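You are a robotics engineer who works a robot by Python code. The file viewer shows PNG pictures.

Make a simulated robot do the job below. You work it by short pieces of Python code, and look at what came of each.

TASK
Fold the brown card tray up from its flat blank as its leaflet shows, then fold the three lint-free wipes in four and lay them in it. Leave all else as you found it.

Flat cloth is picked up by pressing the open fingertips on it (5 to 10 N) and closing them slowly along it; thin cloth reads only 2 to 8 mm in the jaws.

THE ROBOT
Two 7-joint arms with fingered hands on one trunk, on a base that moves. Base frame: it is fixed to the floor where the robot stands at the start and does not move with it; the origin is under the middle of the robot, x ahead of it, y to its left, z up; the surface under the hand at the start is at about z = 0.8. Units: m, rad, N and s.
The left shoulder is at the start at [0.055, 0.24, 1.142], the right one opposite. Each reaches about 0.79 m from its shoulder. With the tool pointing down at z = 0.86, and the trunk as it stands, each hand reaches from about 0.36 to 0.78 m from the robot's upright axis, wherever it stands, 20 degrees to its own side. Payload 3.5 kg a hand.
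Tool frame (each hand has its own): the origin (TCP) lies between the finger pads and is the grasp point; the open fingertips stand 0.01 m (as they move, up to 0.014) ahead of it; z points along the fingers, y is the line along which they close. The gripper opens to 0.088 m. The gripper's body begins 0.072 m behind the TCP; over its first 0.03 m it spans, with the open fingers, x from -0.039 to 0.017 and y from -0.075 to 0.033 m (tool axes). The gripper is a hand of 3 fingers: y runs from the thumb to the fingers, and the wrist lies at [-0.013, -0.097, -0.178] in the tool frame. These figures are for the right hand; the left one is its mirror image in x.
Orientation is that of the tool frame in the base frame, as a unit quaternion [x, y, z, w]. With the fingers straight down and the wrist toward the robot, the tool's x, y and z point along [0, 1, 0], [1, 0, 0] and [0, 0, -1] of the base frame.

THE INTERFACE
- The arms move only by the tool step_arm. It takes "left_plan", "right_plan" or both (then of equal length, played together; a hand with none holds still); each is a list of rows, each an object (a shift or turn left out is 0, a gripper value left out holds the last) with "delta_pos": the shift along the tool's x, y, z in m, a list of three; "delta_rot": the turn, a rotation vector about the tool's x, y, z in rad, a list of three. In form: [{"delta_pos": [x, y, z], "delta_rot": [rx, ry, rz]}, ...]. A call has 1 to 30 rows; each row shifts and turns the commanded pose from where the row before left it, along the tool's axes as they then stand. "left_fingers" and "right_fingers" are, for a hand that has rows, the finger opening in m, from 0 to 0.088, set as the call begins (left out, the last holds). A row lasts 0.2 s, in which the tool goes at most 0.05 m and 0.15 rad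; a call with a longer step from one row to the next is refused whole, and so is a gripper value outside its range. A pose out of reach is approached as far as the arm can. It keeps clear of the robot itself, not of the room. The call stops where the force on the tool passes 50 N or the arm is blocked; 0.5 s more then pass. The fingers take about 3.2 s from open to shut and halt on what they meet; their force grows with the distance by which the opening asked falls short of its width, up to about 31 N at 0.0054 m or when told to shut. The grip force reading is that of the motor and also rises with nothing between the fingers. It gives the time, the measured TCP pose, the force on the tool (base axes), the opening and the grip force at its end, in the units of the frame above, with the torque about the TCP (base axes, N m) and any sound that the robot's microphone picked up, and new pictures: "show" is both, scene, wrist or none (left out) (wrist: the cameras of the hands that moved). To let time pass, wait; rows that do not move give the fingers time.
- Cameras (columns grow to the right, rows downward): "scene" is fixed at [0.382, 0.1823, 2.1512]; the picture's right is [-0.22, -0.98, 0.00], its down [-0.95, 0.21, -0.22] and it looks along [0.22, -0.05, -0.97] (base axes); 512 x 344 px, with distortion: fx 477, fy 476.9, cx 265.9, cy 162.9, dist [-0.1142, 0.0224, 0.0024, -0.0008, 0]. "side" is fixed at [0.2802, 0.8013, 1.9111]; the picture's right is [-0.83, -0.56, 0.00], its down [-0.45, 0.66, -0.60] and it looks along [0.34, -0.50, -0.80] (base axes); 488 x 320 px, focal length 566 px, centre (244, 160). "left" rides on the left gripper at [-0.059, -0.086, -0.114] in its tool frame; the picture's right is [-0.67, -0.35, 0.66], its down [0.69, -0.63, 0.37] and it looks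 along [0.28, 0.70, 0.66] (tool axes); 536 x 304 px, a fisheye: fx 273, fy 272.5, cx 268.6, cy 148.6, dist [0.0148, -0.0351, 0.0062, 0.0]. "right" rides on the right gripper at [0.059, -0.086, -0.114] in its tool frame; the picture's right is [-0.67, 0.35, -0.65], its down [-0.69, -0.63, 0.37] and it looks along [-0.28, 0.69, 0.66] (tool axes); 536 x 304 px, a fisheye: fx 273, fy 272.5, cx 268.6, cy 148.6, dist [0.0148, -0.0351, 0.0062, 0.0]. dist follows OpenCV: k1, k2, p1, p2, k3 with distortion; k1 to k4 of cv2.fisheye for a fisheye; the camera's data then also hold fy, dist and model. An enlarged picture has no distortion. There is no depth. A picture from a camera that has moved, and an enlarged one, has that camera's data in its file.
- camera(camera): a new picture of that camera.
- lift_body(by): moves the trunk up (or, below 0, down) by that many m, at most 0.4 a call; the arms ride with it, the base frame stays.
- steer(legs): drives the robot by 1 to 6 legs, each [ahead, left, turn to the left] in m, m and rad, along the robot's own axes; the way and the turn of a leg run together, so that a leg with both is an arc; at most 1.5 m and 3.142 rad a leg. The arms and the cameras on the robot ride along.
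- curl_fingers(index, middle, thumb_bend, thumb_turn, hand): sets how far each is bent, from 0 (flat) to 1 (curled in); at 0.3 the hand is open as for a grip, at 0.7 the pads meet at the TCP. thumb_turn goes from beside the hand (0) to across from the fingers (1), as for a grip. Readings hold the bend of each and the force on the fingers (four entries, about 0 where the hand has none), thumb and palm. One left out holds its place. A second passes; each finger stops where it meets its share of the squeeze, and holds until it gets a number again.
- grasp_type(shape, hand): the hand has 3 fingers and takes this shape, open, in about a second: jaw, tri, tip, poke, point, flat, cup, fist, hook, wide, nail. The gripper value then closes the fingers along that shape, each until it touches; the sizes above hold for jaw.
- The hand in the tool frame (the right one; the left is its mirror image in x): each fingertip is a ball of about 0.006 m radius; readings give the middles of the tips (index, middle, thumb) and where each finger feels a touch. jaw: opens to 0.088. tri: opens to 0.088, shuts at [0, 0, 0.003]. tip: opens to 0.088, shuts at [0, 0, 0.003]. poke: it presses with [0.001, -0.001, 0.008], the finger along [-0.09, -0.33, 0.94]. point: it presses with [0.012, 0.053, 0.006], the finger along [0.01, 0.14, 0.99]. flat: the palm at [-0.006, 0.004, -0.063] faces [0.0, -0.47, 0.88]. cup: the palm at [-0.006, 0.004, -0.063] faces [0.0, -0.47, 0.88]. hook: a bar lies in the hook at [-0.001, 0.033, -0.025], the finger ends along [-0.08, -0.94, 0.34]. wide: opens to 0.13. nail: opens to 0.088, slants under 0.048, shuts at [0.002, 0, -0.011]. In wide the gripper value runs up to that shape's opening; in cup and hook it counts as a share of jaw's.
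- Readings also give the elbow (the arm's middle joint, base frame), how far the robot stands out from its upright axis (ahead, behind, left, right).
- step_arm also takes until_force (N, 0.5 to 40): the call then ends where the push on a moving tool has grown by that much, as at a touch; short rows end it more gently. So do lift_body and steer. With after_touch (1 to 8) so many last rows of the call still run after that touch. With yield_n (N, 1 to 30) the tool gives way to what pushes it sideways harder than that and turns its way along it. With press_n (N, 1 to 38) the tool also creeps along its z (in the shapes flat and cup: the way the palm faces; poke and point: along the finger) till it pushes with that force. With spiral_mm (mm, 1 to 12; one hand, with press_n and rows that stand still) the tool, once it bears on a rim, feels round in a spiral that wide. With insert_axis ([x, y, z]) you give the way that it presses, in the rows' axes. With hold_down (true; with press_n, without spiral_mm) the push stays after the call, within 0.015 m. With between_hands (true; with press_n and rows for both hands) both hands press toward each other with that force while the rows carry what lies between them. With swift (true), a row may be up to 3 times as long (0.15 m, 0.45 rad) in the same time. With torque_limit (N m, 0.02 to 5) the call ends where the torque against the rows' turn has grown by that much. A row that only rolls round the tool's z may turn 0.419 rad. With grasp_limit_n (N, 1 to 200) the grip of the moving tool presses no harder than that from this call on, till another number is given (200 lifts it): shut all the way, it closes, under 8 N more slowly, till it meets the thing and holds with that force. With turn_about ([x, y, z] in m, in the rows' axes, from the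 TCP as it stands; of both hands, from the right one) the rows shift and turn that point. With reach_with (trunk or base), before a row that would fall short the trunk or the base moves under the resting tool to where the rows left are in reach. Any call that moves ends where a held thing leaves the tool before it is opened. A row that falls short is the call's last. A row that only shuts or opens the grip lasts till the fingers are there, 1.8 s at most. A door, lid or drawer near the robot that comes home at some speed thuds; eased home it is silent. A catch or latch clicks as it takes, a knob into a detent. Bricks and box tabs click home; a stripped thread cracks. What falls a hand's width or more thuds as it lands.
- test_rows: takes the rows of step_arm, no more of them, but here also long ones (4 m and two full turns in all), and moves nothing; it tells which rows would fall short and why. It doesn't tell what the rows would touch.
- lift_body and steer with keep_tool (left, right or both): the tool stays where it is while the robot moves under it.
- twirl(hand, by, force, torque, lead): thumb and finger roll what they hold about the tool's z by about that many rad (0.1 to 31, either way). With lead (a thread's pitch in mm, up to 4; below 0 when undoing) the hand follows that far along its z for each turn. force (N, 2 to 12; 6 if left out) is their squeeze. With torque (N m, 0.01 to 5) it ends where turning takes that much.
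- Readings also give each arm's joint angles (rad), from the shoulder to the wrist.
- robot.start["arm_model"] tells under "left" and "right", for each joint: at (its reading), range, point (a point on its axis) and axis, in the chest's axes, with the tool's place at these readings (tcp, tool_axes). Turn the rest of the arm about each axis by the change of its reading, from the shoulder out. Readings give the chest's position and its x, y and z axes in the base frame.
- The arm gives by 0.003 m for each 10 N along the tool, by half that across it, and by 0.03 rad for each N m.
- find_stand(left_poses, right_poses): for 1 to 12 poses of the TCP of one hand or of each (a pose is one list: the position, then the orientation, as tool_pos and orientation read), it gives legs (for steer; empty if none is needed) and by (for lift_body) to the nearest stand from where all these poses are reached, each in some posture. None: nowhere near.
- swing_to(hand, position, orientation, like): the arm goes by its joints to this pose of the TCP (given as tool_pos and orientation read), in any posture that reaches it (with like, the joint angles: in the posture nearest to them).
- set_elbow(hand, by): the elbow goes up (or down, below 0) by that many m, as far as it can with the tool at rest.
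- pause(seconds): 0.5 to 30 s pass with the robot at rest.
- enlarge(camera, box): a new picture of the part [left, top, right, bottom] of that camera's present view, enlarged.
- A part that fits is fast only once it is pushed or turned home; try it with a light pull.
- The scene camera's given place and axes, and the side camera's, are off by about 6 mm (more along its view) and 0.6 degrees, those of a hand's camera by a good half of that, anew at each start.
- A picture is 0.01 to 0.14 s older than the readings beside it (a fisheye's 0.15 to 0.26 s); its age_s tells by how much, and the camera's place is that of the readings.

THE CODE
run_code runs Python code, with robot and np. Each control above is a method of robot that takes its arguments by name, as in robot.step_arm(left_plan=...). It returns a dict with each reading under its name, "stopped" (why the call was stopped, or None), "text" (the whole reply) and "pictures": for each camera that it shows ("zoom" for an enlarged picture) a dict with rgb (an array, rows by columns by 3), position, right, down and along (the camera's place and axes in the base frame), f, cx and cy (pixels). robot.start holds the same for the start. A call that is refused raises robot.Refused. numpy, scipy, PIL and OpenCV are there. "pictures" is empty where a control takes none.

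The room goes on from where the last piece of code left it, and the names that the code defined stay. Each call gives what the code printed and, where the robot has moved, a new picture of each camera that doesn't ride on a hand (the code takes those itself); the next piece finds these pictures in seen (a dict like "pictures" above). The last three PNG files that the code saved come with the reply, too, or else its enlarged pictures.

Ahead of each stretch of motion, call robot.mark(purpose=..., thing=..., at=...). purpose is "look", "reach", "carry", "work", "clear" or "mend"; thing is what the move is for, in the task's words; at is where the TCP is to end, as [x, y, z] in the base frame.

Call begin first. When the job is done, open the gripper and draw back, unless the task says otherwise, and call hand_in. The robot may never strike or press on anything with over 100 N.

Request:
begin()

```text
The code runs in /workdir/runs/start0.
time: 0.0
left_tool_pos: [0.4117, 0.355, 0.9858]
left_orientation: [0.707, 0.707, -0.001, -0.001]
left_contact_force: [0.0, 0.0, 0.0]
left_ft_torque: [0.0, 0.0, 0.0]
left_finger_gap: 0.0876
left_finger_force: 0.1
left_shape: jaw
left_bend: [0.3, 0.3, 0.3, 0.97]
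left_finger forces: [0.1, 0.0, 0.0, 0.0, 0.1, 0.0]
left_fingertips: [[-0.0044, 0.0488, 0.0019], [0.0094, 0.0507, 0.0026], [-0.0003, -0.049, 0.0005]]
left_joint angles: [0.11, 1.408, 0.213, 2.32, 1.6, -1.593, 1.232]
left_elbow: [0.091, 0.537, 1.098]
right_tool_pos: [0.5672, -0.1177, 1.0545]
right_orientation: [0.707, 0.707, -0.001, 0.001]
right_contact_force: [0.0, 0.0, 0.0]
right_ft_torque: [0.0, 0.0, 0.0]
right_finger_gap: 0.0876
right_finger_force: 0.2
right_shape: jaw
right_bend: [0.3, 0.3, 0.3, 0.97]
right_finger forces: [0.0, 0.0, 0.0, 0.0, 0.0, 0.0]
right_fingertips: [[0.0044, 0.0484, 0.0019], [-0.009, 0.0496, 0.0033], [-0.0007, -0.0504, 0.0003]]
right_joint angles: [1.766, 1.004, -1.328, 1.792, -2.417, 1.578, -2.361]
right_elbow: [0.329, -0.383, 1.231]
trunk travel left (down, up): [-0.224, 0.231]
robot x, y, heading: [0.0016, -0.003, -0.001]
stands out: [0.63, 0.23, 0.61, 0.45]
chest position: [0.0159, 0.0009, 1.1468]
chest axes: [[0.9896, -0.0001, -0.1439], [0.0, 1.0, -0.0009], [0.1439, 0.0009, 0.9896]]
at 0 s; pictures: scene, side
```

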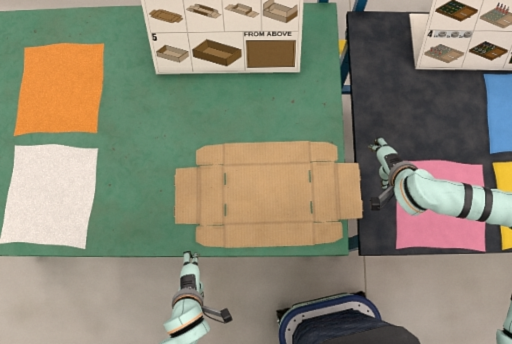

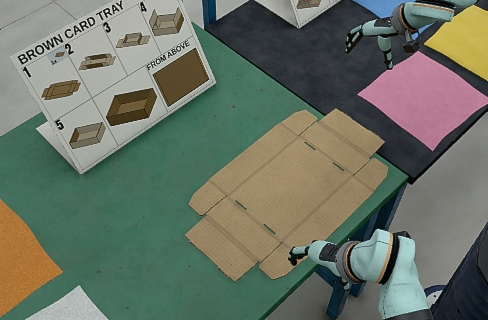

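```python
from PIL import Image
import os
print(robot.start.keys())
print(robot.start['arm_model'])
def save(p,name,scale=1):
    im=Image.fromarray(np.asarray(p['rgb']).astype(np.uint8))
    if scale!=1: im=im.resize((int(im.width*scale),int(im.height*scale)),Image.LANCZOS)
    im.save(name)
z=robot.enlarge(camera='side',box=[0,0,230,180]); save(z['pictures']['zoom'],'a.png'); print(z['text'])
z=robot.enlarge(camera='scene',box=[160,125,380,260]); save(z['pictures']['zoom'],'b.png');print({k:v for k,v in z['pictures']['zoom'].items() if k!='rgb'}, z['pictures']['zoom']['rgb'].shape)
z=robot.enlarge(camera='side',box=[170,90,410,295]); save(z['pictures']['zoom'],'c.png')
```

```text
dict_keys(['stopped', 'text', 'time', 'left_tool_pos', 'left_orientation', 'left_contact_force', 'left_ft_torque', 'left_finger_gap', 'left_finger_force', 'left_shape', 'left_bend', 'left_finger forces', 'left_fingertips', 'left_joint angles', 'left_elbow', 'right_tool_pos', 'right_orientation', 'right_contact_force', 'right_ft_torque', 'right_finger_gap', 'right_finger_force', 'right_shape', 'right_bend', 'right_finger forces', 'right_fingertips', 'right_joint angles', 'right_elbow', 'trunk travel left (down, up)', 'robot x, y, heading', 'stands out', 'chest position', 'chest axes', 'pictures', 'arm_model'])
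{'left': {'at': [0.11065, 1.409, 0.21363, 2.32007, 1.59977, -1.59279, 1.2322], 'range': [[-1.15192, 2.96706], [-0.40143, 2.56563], [-2.56563, 2.56563], [0.03491, 2.51327], [-2.86234, 2.86234], [-2.86234, 2.86234], [-3.00197, 3.00197]], 'point': [[0.0366, 0.172, 0.001], [0.0388, 0.2394, 0.0012], [0.0433, 0.3285, -0.013], [0.0811, 0.5364, -0.0371], [0.1613, 0.496, -0.0035], [0.2899, 0.3658, 0.0621], [0.3291, 0.3659, 0.0234]], 'axis': [[0.001, -0.9551, -0.2964], [0.9936, -0.0326, 0.1083], [-0.0495, -0.9863, 0.1574], [0.31, -0.165, -0.9363], [-0.6615, 0.6699, -0.3371], [-0.9297, -0.2873, -0.2304], [-0.7118, -0.0007, 0.7024]], 'slides': [False, False, False, False, False, False, False], 'tcp': [0.4117, 0.3533, -0.0998], 'tool_axes': [[0.0001, 1.0, 0.0011], [0.9893, -0.0003, 0.1458], [0.1458, 0.0011, -0.9893]]}, 'right': {'at': [1.76627, 1.00444, -1.32802, 1.79315, -2.41693, 1.5783, -2.36178], 'range': [[-1.15192, 2.96706], [-0.40143, 2.56563], [-2.56563, 2.56563], [0.03491, 2.51327], [-2.86234, 2.86234], [-2.86234, 2.86234], [-3.00197, 3.00197]], 'point': [[0.0366, -0.174, 0.0007], [0.0561, -0.2344, 0.0234], [0.1236, -0.2864, 0.0536], [0.2974, -0.3841, 0.1278], [0.3578, -0.3111, 0.1424], [0.4338, -0.1324, 0.152], [0.4729, -0.1323, 0.1133]], 'axis': [[-0.0007, -0.9556, 0.2947], [0.1969, -0.289, -0.9368], [0.7466, -0.5751, 0.3344], [-0.344, 0.0965, 0.934], [0.3908, 0.9192, 0.0489], [-0.0715, 0.6163, -0.7843], [0.712, 0.0007, -0.7022]], 'slides': [False, False, False, False, False, False, False], 'tcp': [0.5556, -0.1195, -0.0098], 'tool_axes': [[-0.0002, 1.0, 0.0008], [0.9893, 0.0001, 0.1461], [0.1461, 0.0008, -0.9893]]}}
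1.78 times; it has an f, cx and cy of its own
{'position': array([0.382 , 0.1823, 2.1512]), 'right': array([-0.2155, -0.9765,  0.    ]), 'down': array([-0.9519,  0.2101, -0.2231]), 'along': array([ 0.2178, -0.0481, -0.9748]), 'f': 1099.0, 'cx': 246.0, 'cy': 103.9, 'age_s': 0.046} (346, 512, 3)
at 0 s; pictures: a.png, b.png, c.png
```

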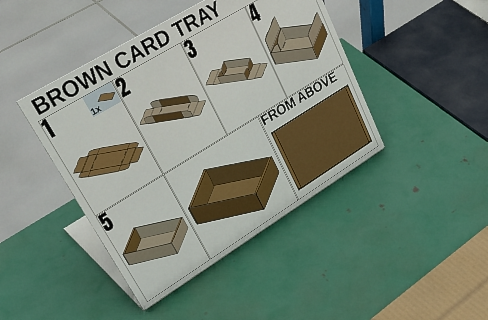

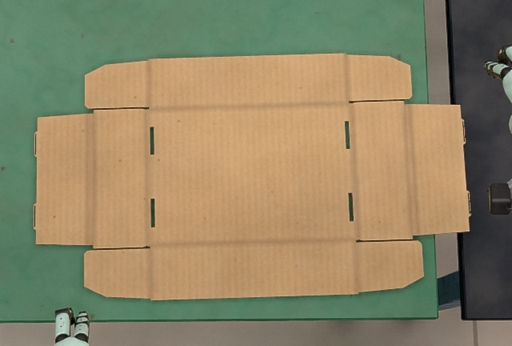

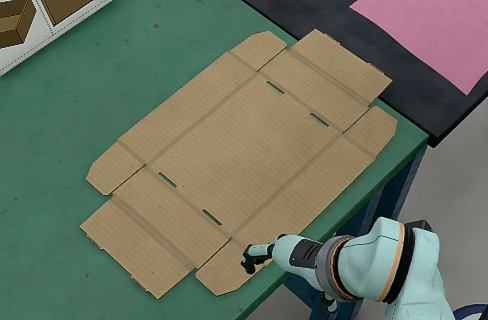

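```python
z=robot.enlarge(camera='side',box=[25,35,125,115]); save(z['pictures']['zoom'],'a.png',2)
z=robot.enlarge(camera='side',box=[100,0,200,70]); save(z['pictures']['zoom'],'b.png',2)
z=robot.enlarge(camera='side',box=[60,60,220,165]); save(z['pictures']['zoom'],'c.png',2)
```

```text
at 0 s; pictures: a.png, b.png, c.png
```

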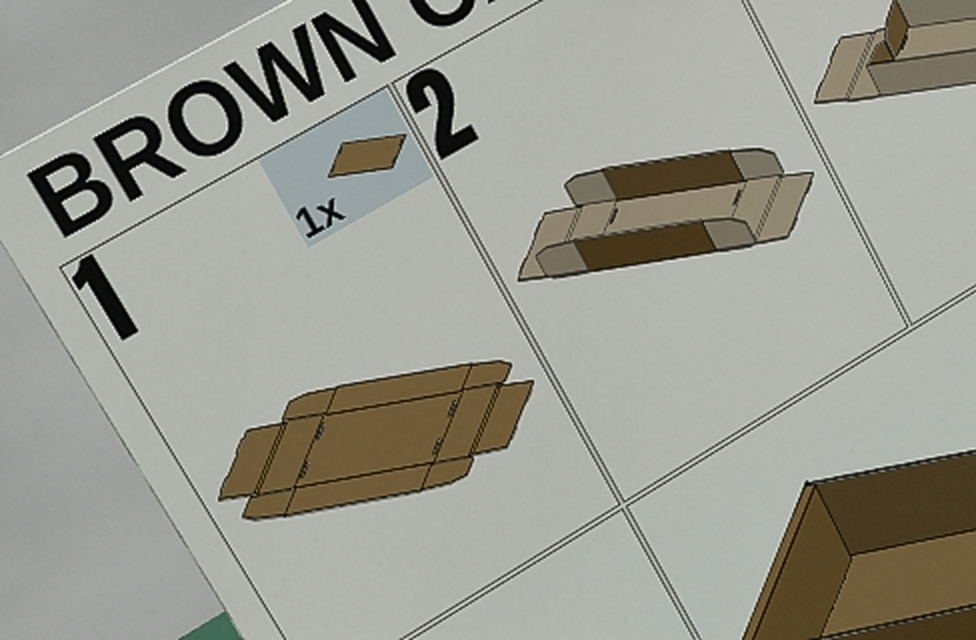

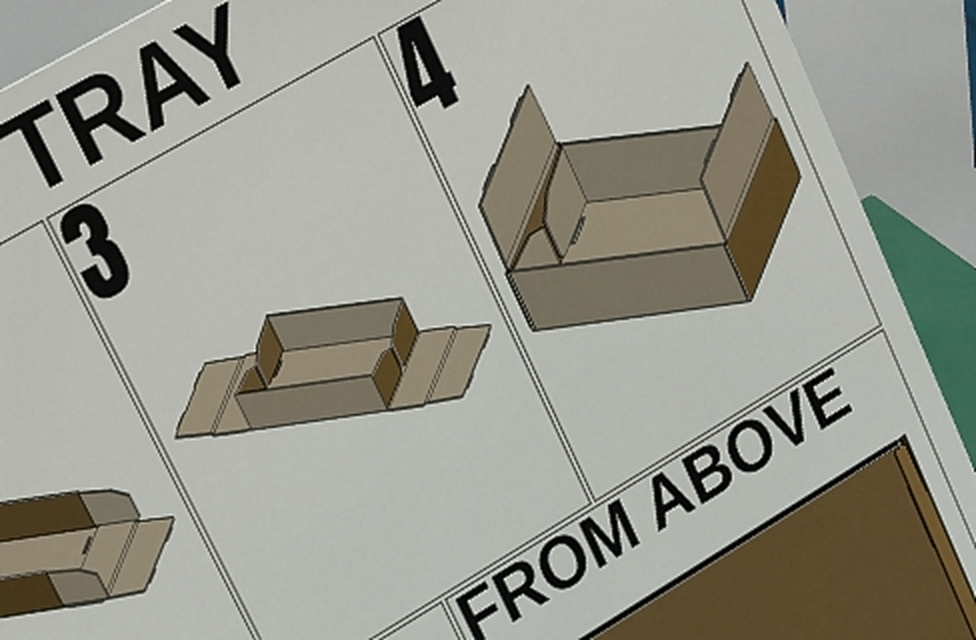

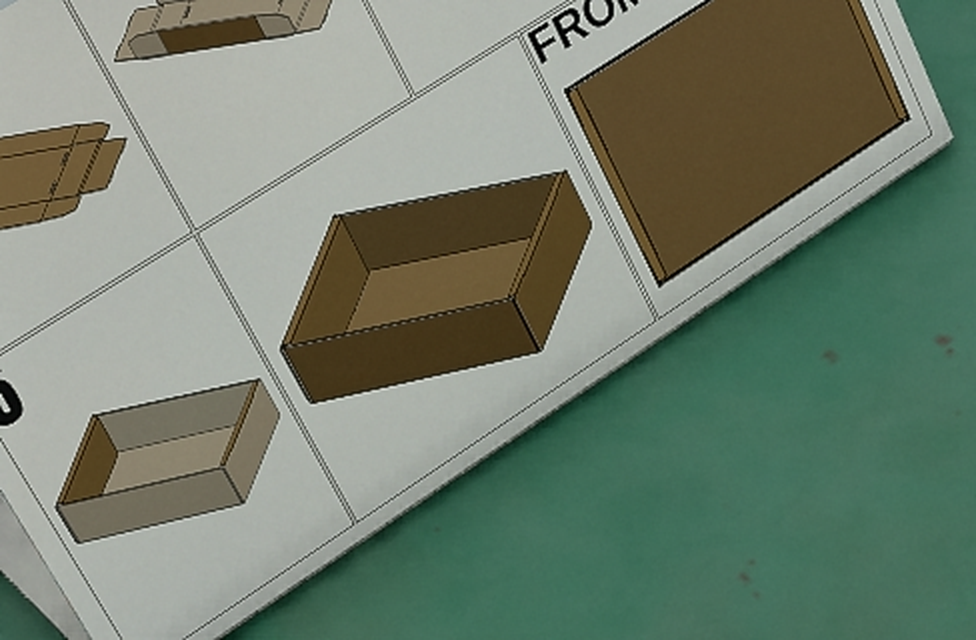

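```python
z=robot.enlarge(camera='scene',box=[135,0,315,90]); save(z['pictures']['zoom'],'a.png',2)
z=robot.enlarge(camera='scene',box=[390,0,512,90]); save(z['pictures']['zoom'],'b.png',2)
z=robot.camera(camera='scene'); save(z['pictures']['scene'],'c.png',2); print(z['pictures']['scene'].keys())
```

```text
dict_keys(['position', 'right', 'down', 'along', 'f', 'cx', 'cy', 'fy', 'dist', 'model', 'age_s', 'rgb'])
at 0 s; pictures: a.png, b.png, c.png
```

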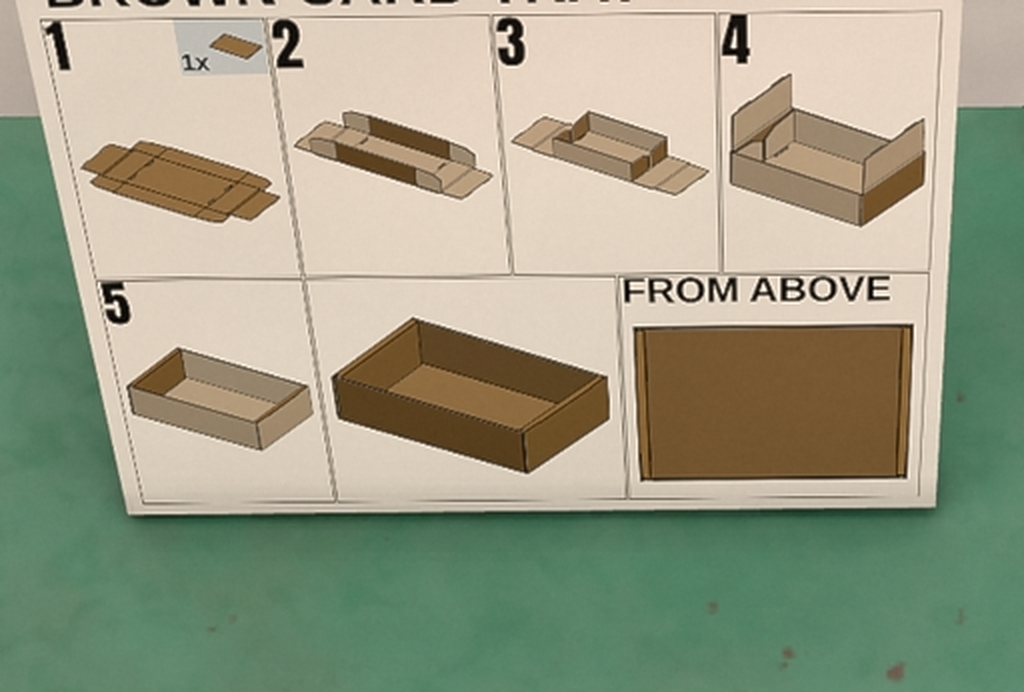

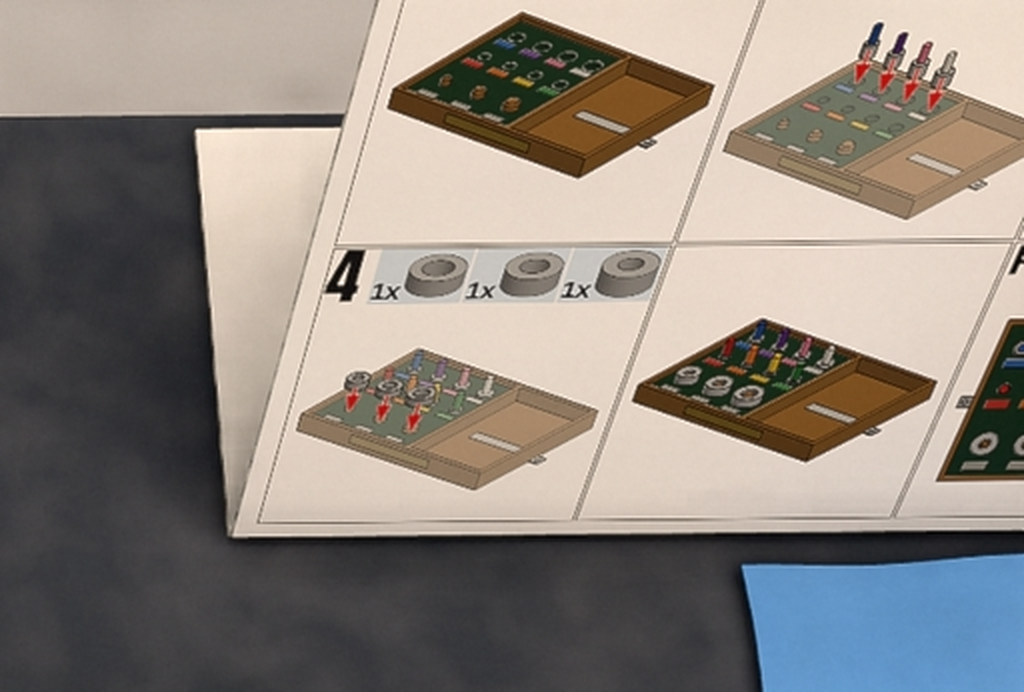

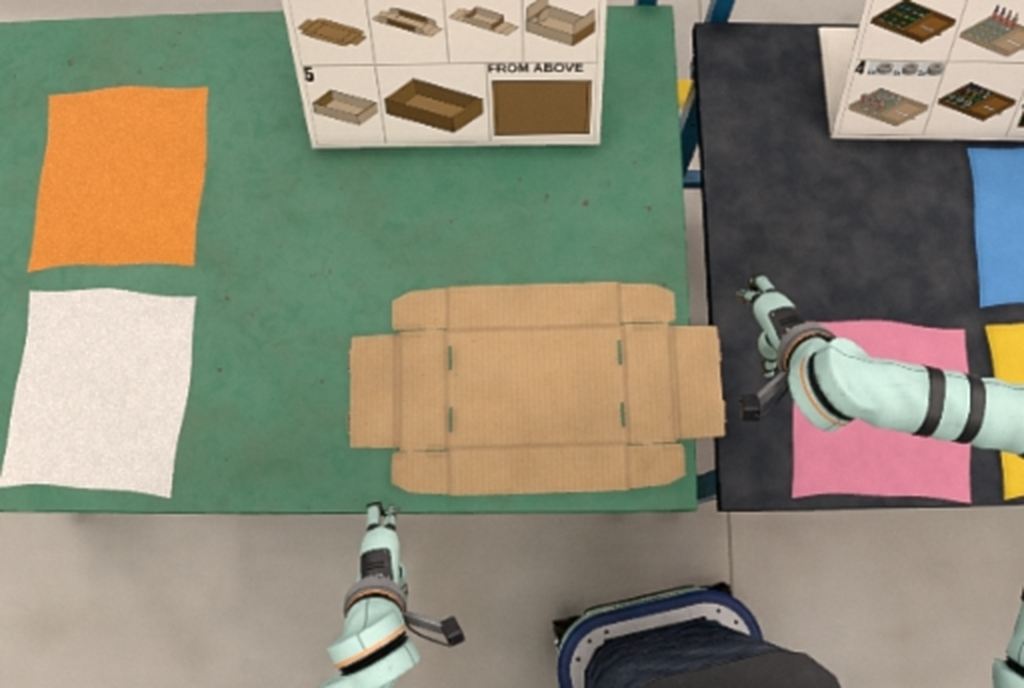

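```python
z=robot.enlarge(camera='scene',box=[0,90,120,190]); save(z['pictures']['zoom'],'a.png',2)
z=robot.enlarge(camera='scene',box=[392,60,512,260]); save(z['pictures']['zoom'],'b.png',2)
z=robot.enlarge(camera='side',box=[330,0,488,160]); save(z['pictures']['zoom'],'c.png',2)
```

```text
at 0 s; pictures: a.png, b.png, c.png
```

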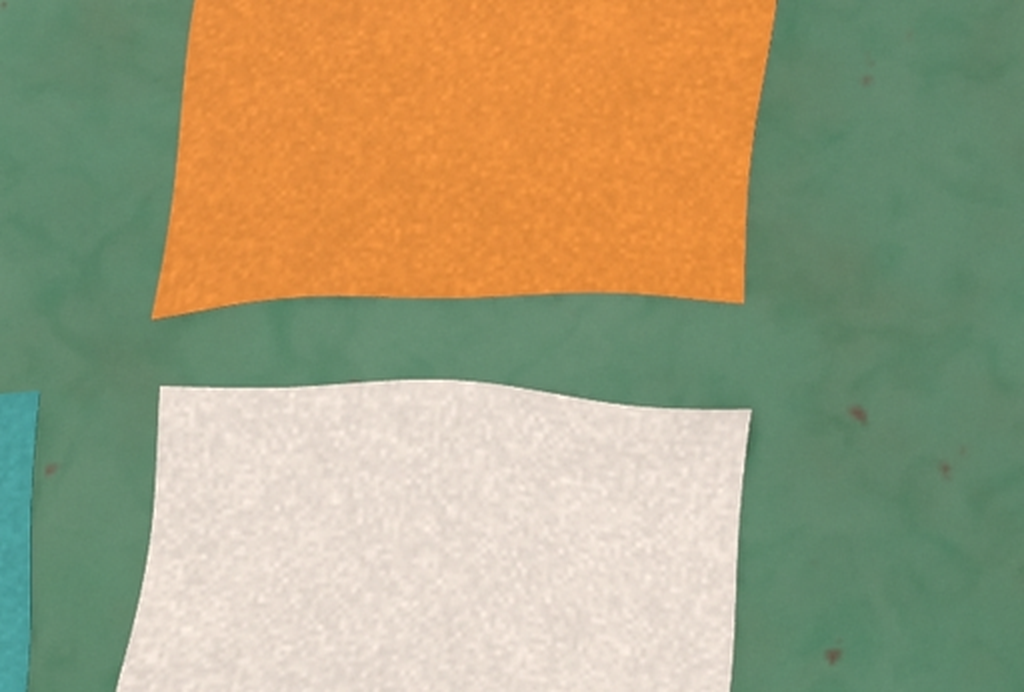

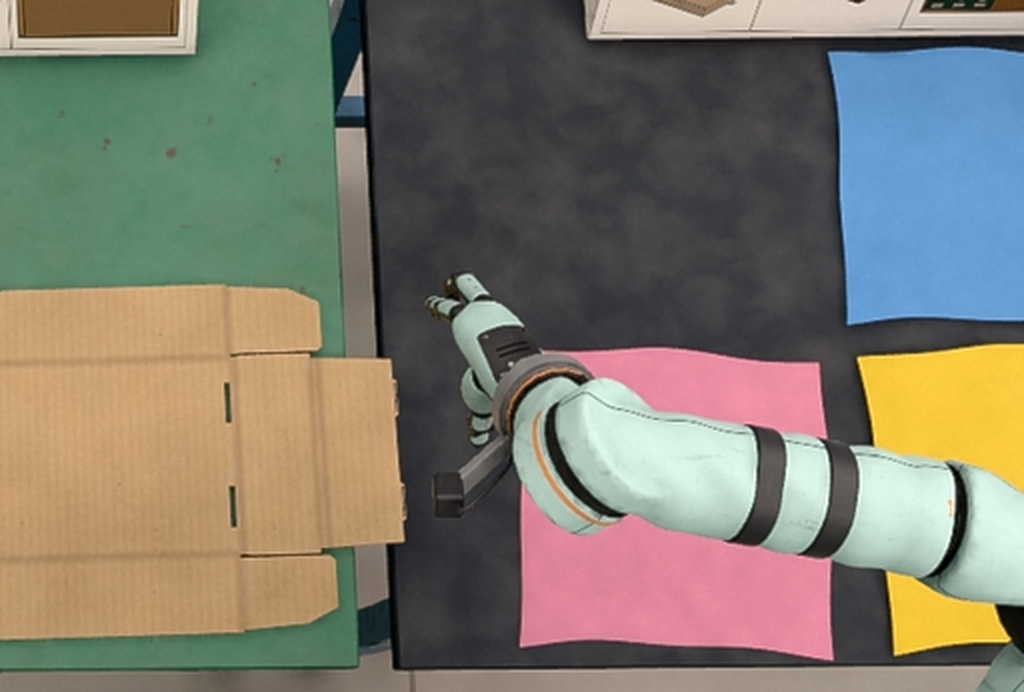

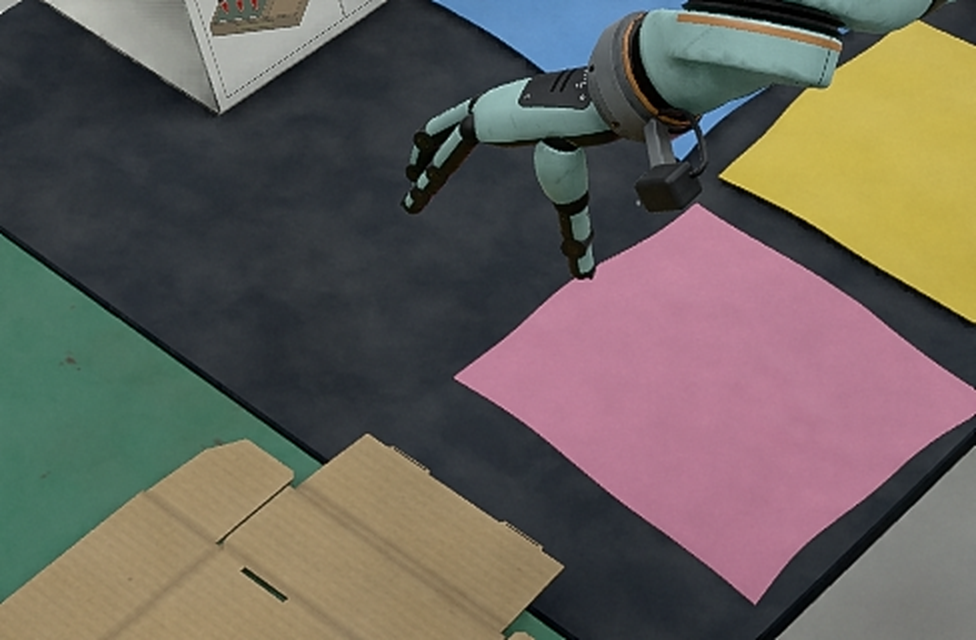

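```python
z=robot.camera(camera='left'); save(z['pictures']['left'],'a.png',2)
z=robot.camera(camera='right'); save(z['pictures']['right'],'b.png',2)
z=robot.enlarge(camera='side',box=[0,190,160,320]); save(z['pictures']['zoom'],'c.png',2)
```

```text
at 0 s; pictures: a.png, b.png, c.png
```

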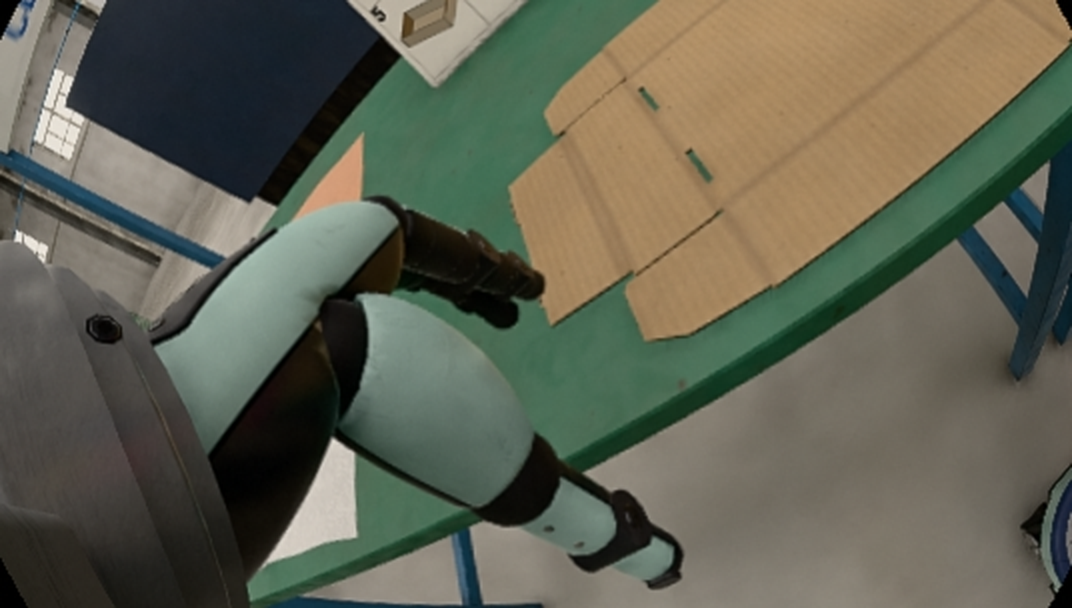

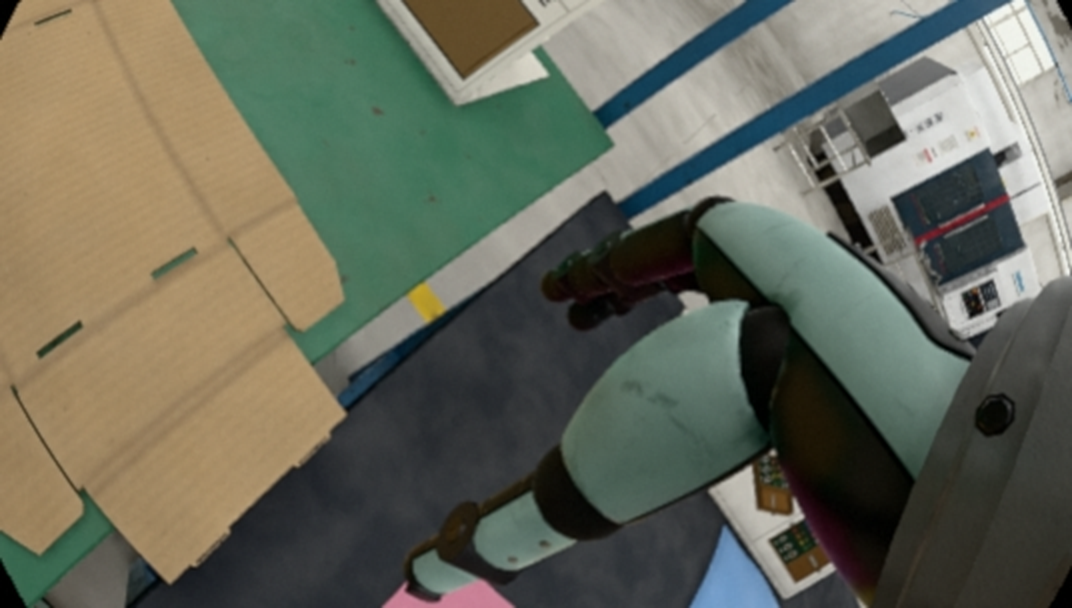

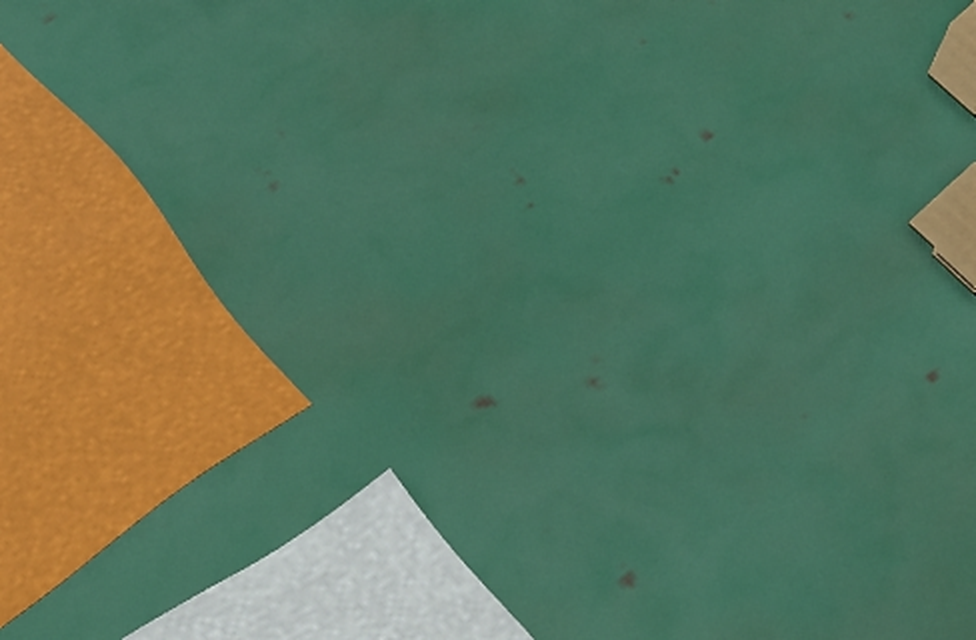

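```python
z=robot.enlarge(camera='scene',box=[0,20,120,280]); save(z['pictures']['zoom'],'a.png',2); zl=z['pictures']['zoom']
z=robot.enlarge(camera='scene',box=[392,10,512,280]); save(z['pictures']['zoom'],'b.png',2); zr=z['pictures']['zoom']
z=robot.enlarge(camera='side',box=[400,0,488,110]); save(z['pictures']['zoom'],'c.png',2)
```

```text
at 0 s; pictures: a.png, b.png, c.png
```

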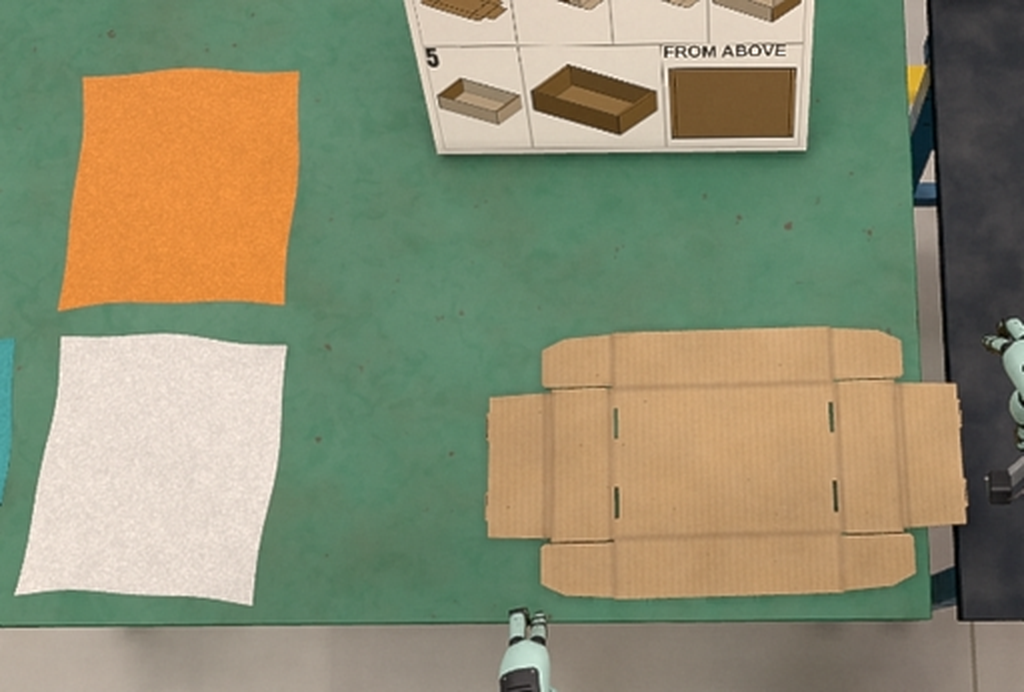

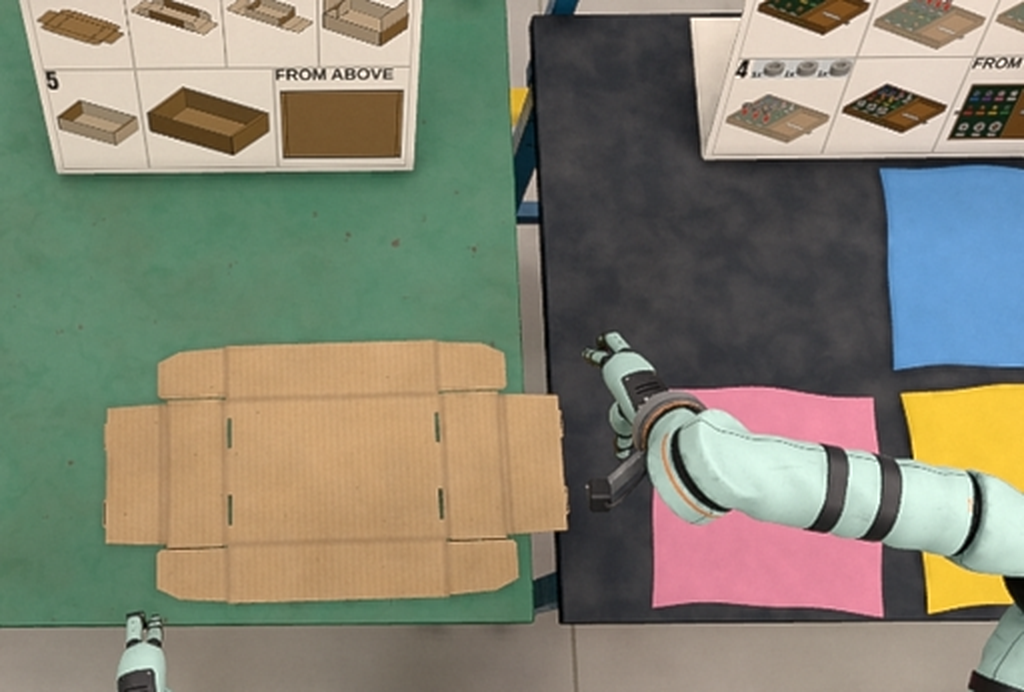

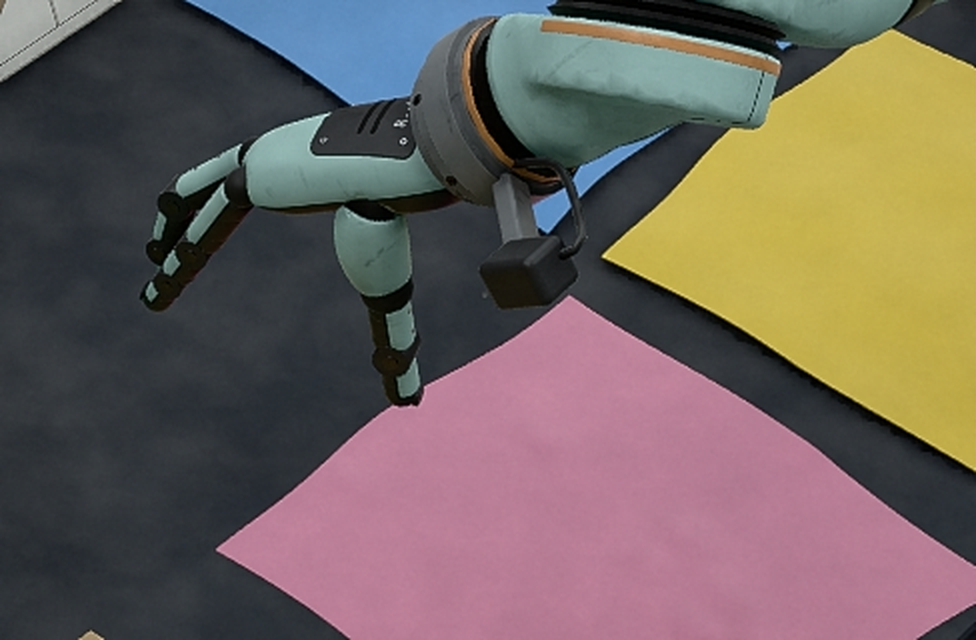

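```python
import cv2
from scipy.spatial.transform import Rotation as Rot
from PIL import ImageDraw
np.set_printoptions(precision=4,suppress=True,linewidth=160)
def camR(p): return np.array([p['right'],p['down'],p['along']],float)
def ray(p,u,v):
    fx=p['f']; fy=p.get('fy',fx) or fx
    K=np.array([[fx,0,p['cx']],[0,fy,p['cy']],[0,0,1.]])
    if p.get('dist') is not None:
        d=np.array(p['dist'],float)
        pt=np.array([[[u,v]]],float)
        if 'fish' in str(p.get('model')): x,y=cv2.fisheye.undistortPoints(pt,K,d[:4])[0,0]
        else: x,y=cv2.undistortPoints(pt,K,d)[0,0]
    else: x,y=(u-p['cx'])/fx,(v-p['cy'])/fy
    r=camR(p).T@np.array([x,y,1.]); return np.array(p['position'],float), r/np.linalg.norm(r)
def onz(p,u,v,z):
    o,r=ray(p,u,v); return o+r*(z-o[2])/r[2]
def proj(p,P):
    P=np.atleast_2d(np.array(P,float)); c=(P-np.array(p['position']))@camR(p).T
    fx=p['f']; fy=p.get('fy',fx) or fx
    K=np.array([[fx,0,p['cx']],[0,fy,p['cy']],[0,0,1.]])
    if p.get('dist') is not None:
        d=np.array(p['dist'],float)
        if 'fish' in str(p.get('model')):
            th=np.arctan2(np.hypot(c[:,0],c[:,1]),c[:,2]); td=th*(1+d[0]*th**2+d[1]*th**4+d[2]*th**6+d[3]*th**8)
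            n=np.hypot(c[:,0],c[:,1])+1e-12
            return np.c_[fx*td*c[:,0]/n+p['cx'],fy*td*c[:,1]/n+p['cy']]
        return cv2.projectPoints(c.reshape(-1,1,3),np.zeros(3),np.zeros(3),K,d)[0].reshape(-1,2)
    return np.c_[fx*c[:,0]/c[:,2]+p['cx'],fy*c[:,1]/c[:,2]+p['cy']]
def tri(rays):
    A=np.zeros((3,3));b=np.zeros(3)
    for o,r in rays:
        M=np.eye(3)-np.outer(r,r);A+=M;b+=M@o
    P=np.linalg.solve(A,b)
    return P,[np.linalg.norm(np.cross(P-o,r)) for o,r in rays]
def zoom(cam,box): return robot.enlarge(camera=cam,box=[int(b) for b in box])['pictures']['zoom']
def ortho(p,z,x0,x1,y0,y1,res=0.0005):
    # top view: up=+x, left=+y
    xs=np.arange(x1,x0,-res); ys=np.arange(y1,y0,-res)
    X,Y=np.meshgrid(xs,ys,indexing='ij')
    uv=proj(p,np.c_[X.ravel(),Y.ravel(),np.full(X.size,z)]).astype(np.float32)
    return cv2.remap(np.asarray(p['rgb']).astype(np.uint8),uv[:,0].reshape(X.shape),uv[:,1].reshape(X.shape),cv2.INTER_CUBIC)
sA=zoom('scene',[168,130,278,256]); sB=zoom('scene',[260,130,370,256]); dA=zoom('side',[170,90,410,295])
save(sA,'a.png',2); save(sB,'b.png',2); save(dA,'c.png',2)
```

```text
at 0 s; pictures: a.png, b.png, c.png
```

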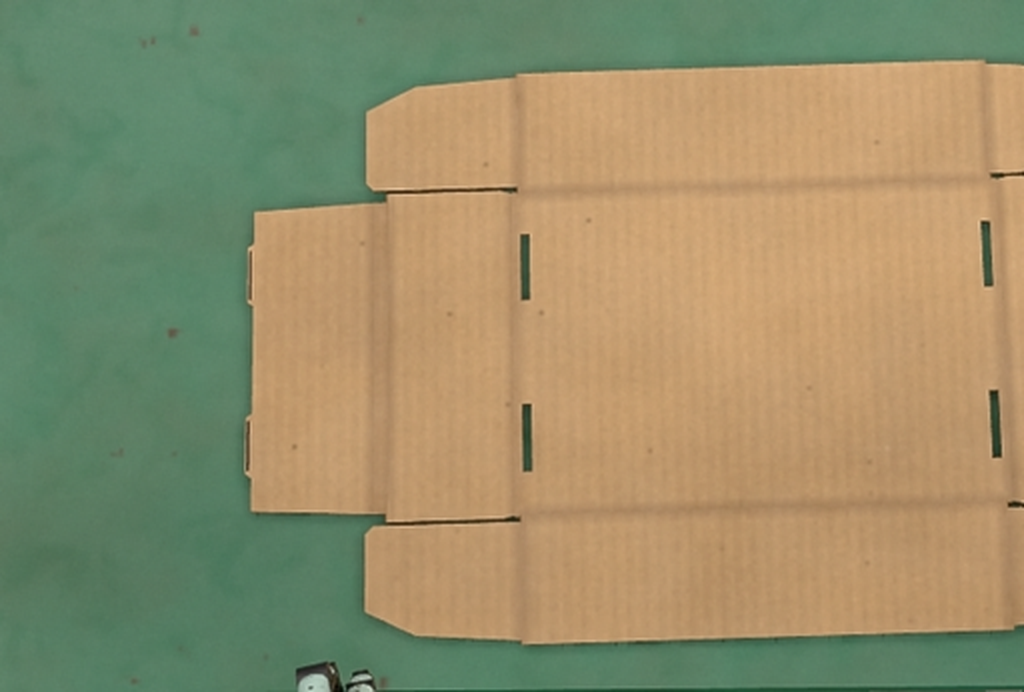

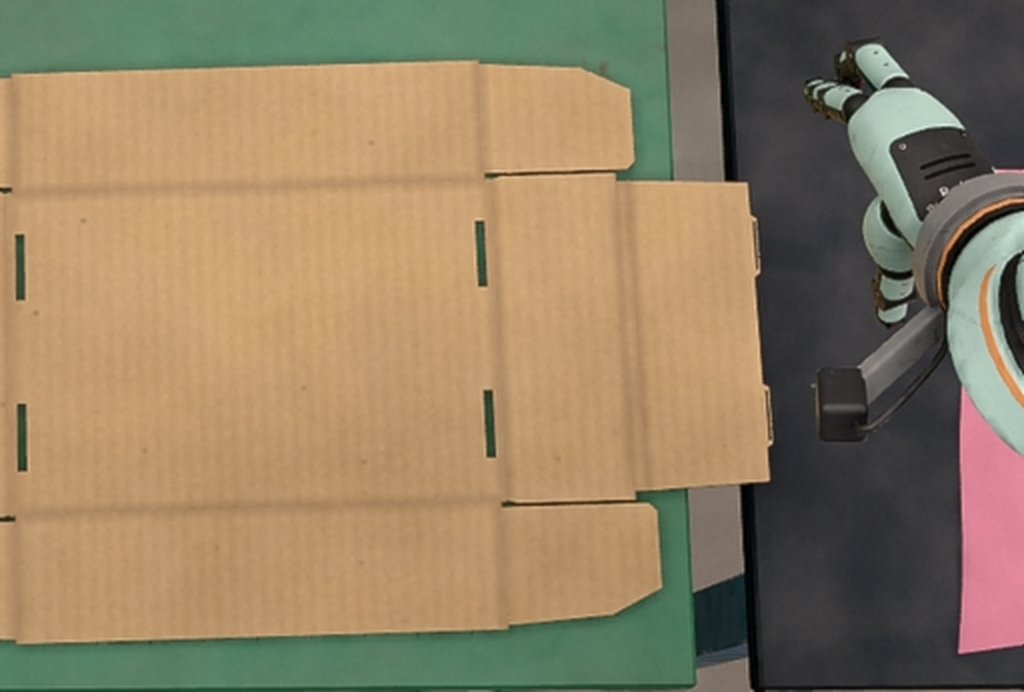

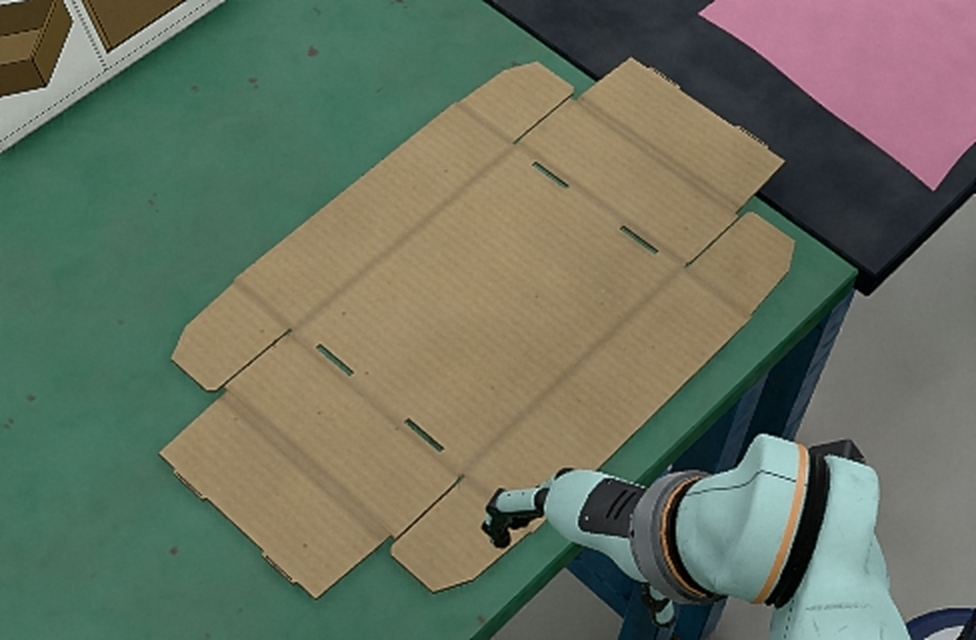

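```python
L0=robot.camera(camera='left')['pictures']['left']; R0=robot.camera(camera='right')['pictures']['right']
h=lambda u,v:((u+.5)/2-.5,(v+.5)/2-.5)
pts={
'slotLF':[(sA,525,267),(dA,335,360),(L0,648,99),(R0,53,16)],
'slotLN':[(sA,527,438),(dA,424,435),(L0,698,165)],
'slotRF':[(sB,481,254),(dA,550,175),(R0,175,263)],
'slotRN':[(sB,489,424),(dA,639,239),(R0,60,339)],
'endLF':[(sA,255,212),(dA,160,454),(L0,508,188)],
'endLN':[(sA,251,511),(dA,316,597),(L0,552,324)],
'endRF':[(sB,748,183),(dA,632,58),(R0,346,413)],
'endRN':[(sB,770,482),(dA,785,160),(R0,169,584)],
'cutLF':[(sA,517,190),(dA,291,329),(L0,626,78)],
'cutLN':[(sA,520,519),(dA,462,476),(L0,720,211)],
'cutRF':[(sB,485,176),(dA,514,143),(R0,230,239)],
'cutRN':[(sB,502,503),(dA,686,266),(R0,13,386)],
'tableNR':[(sB,696,685),(dA,858,273)],
'spot':[(sA,172,333),(dA,174,551)],
}
for k,v in pts.items():
    rs=[ray(p,*h(u,w)) for p,u,w in v]
    P,e=tri(rs); P2,e2=tri(rs[:2])
    print(k,P,np.array(e),'fixed',P2, 'z.8:',[onz(p,*h(u,w),0.803)[:2] for p,u,w in v])
```

```text
slotLF [0.655  0.2464 0.8545] [0.0083 0.0085 0.0051 0.0053] fixed [0.6604 0.2407 0.8459] z.8: [array([0.6629, 0.2409]), array([0.6827, 0.2191]), array([0.7156, 0.2404]), array([0.6808, 0.3029])]
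slotLN [0.5741 0.2596 0.8469] [0.0078 0.0069 0.0046] fixed [0.5745 0.257  0.8462] z.8: [array([0.5738, 0.2577]), array([0.5936, 0.236 ]), array([0.6157, 0.2587])]
slotRF [0.6122 0.0157 0.8584] [0.0087 0.0091 0.0055] fixed [0.6171 0.0084 0.846 ] z.8: [array([0.6171, 0.001 ]), array([ 0.6387, -0.0225]), array([0.6309, 0.0336])]
slotRN [0.5269 0.0318 0.8607] [0.0082 0.0091 0.0045] fixed [0.5308 0.0252 0.8475] z.8: [array([0.5283, 0.0182]), array([ 0.5491, -0.006 ]), array([0.5314, 0.0523])]
endLF [0.7162 0.3743 0.8476] [0.007  0.0063 0.006 ] fixed [0.7181 0.3708 0.8448] z.8: [array([0.723, 0.375]), array([0.7416, 0.3549]), array([0.7816, 0.3945])]
endLN [0.5661 0.4011 0.8489] [0.0063 0.0074 0.0045] fixed [0.5676 0.399  0.8477] z.8: [array([0.5675, 0.4046]), array([0.5865, 0.3833]), array([0.6063, 0.4244])]
endRF [ 0.6201 -0.1267  0.854 ] [0.0095 0.0077 0.0069] fixed [ 0.6237 -0.1354  0.8446] z.8: [array([ 0.6239, -0.1471]), array([ 0.6448, -0.1711]), array([ 0.639 , -0.1299])]
endRN [ 0.4695 -0.0962  0.8618] [0.0097 0.0095 0.0054] fixed [ 0.4727 -0.1056  0.8478] z.8: [array([ 0.4674, -0.1171]), array([ 0.4893, -0.1423]), array([ 0.4635, -0.098 ])]
cutLF [0.7009 0.2396 0.8463] [0.0078 0.0067 0.0049] fixed [0.7011 0.2369 0.8465] z.8: [array([0.7047, 0.2368]), array([0.7256, 0.2149]), array([0.763 , 0.2358])]
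cutLN [0.5353 0.2717 0.8463] [0.0083 0.0072 0.0051] fixed [0.5359 0.2685 0.8445] z.8: [array([0.5334, 0.2695]), array([0.5534, 0.2491]), array([0.5696, 0.2734])]
cutRF [0.6516 0.0038 0.8571] [0.0085 0.0087 0.0056] fixed [ 0.6564 -0.0032  0.8463] z.8: [array([ 0.6579, -0.0111]), array([ 0.6797, -0.035 ]), array([0.6765, 0.0195])]
cutRN [0.4871 0.0344 0.8613] [0.0078 0.0088 0.004 ] fixed [0.4904 0.0282 0.8482] z.8: [array([0.4869, 0.0214]), array([ 0.5067, -0.0034]), array([0.4845, 0.0552])]
tableNR [ 0.3831 -0.046   0.8375] [0.0076 0.0076] fixed [ 0.3831 -0.046   0.8375] z.8: [array([ 0.3755, -0.0533]), array([ 0.394 , -0.0716])]
spot [0.6656 0.4233 0.844 ] [0.0061 0.0061] fixed [0.6656 0.4233 0.844 ] z.8: [array([0.6683, 0.4289]), array([0.6869, 0.4099])]
at 0 s; pictures: none, as the robot has not moved
```

```python
S=robot.start
def T(S,hand):
    return np.array(S[hand+'_tool_pos'],float), Rot.from_quat(S[hand+'_orientation']).as_matrix()
def tips(S,hand):
    p,R=T(S,hand); return p+np.array(S[hand+'_fingertips'])@R.T
def mark(p,Ps,scale=2,col=(255,0,0),im=None):
    if im is None:
        im=Image.fromarray(np.asarray(p['rgb']).astype(np.uint8)); im=im.resize((im.width*scale,im.height*scale),Image.LANCZOS)
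    d=ImageDraw.Draw(im)
    for i,(u,v) in enumerate(proj(p,Ps)):
        u=(u+.5)*scale-.5; v=(v+.5)*scale-.5
        d.line([u-5,v,u+5,v],fill=col); d.line([u,v-5,u,v+5],fill=col); d.text((u+6,v),str(i),fill=col)
    return im
def zoom_at(cam,P,w=80):
    base=S0['pictures'][cam]; u,v=proj(base,P)[0]
    H,W=base['rgb'].shape[:2]; hh=w*H/W
    u=np.clip(u,w/2,W-w/2); v=np.clip(v,hh/2,H-hh/2)
    return zoom(cam,[u-w/2,v-hh/2,u+w/2,v+hh/2])
S0=robot.start
zs={}
ims=[]
for cam in ['scene','side']:
    for hand in ['left','right']:
        tp=tips(S,hand); p=zoom_at(cam,tp.mean(0),95); zs[cam,hand]=p
        ims.append(mark(p,tp)); print(cam,hand,(proj(p,tp)+.5)*2-.5)
ims[0].save('a.png');ims[1].save('b.png')
im=Image.new('RGB',(976,1280)); im.paste(ims[2],(0,0)); im.paste(ims[3],(0,640)); im.save('c.png')
```

```text
scene left [[522.3565 200.6089]
 [461.5606 205.7388]
 [582.6314 641.0727]]
scene right [[452.4872 225.0197]
 [507.2269 209.1795]
 [593.1254 640.7988]]
side left [[348.7285 208.8502]
 [298.9865 264.1168]
 [832.6627 513.3673]]
side right [[346.6773 287.7207]
 [369.6029 255.3933]
 [777.6448 448.1404]]
at 0 s; pictures: a.png, b.png, c.png
```

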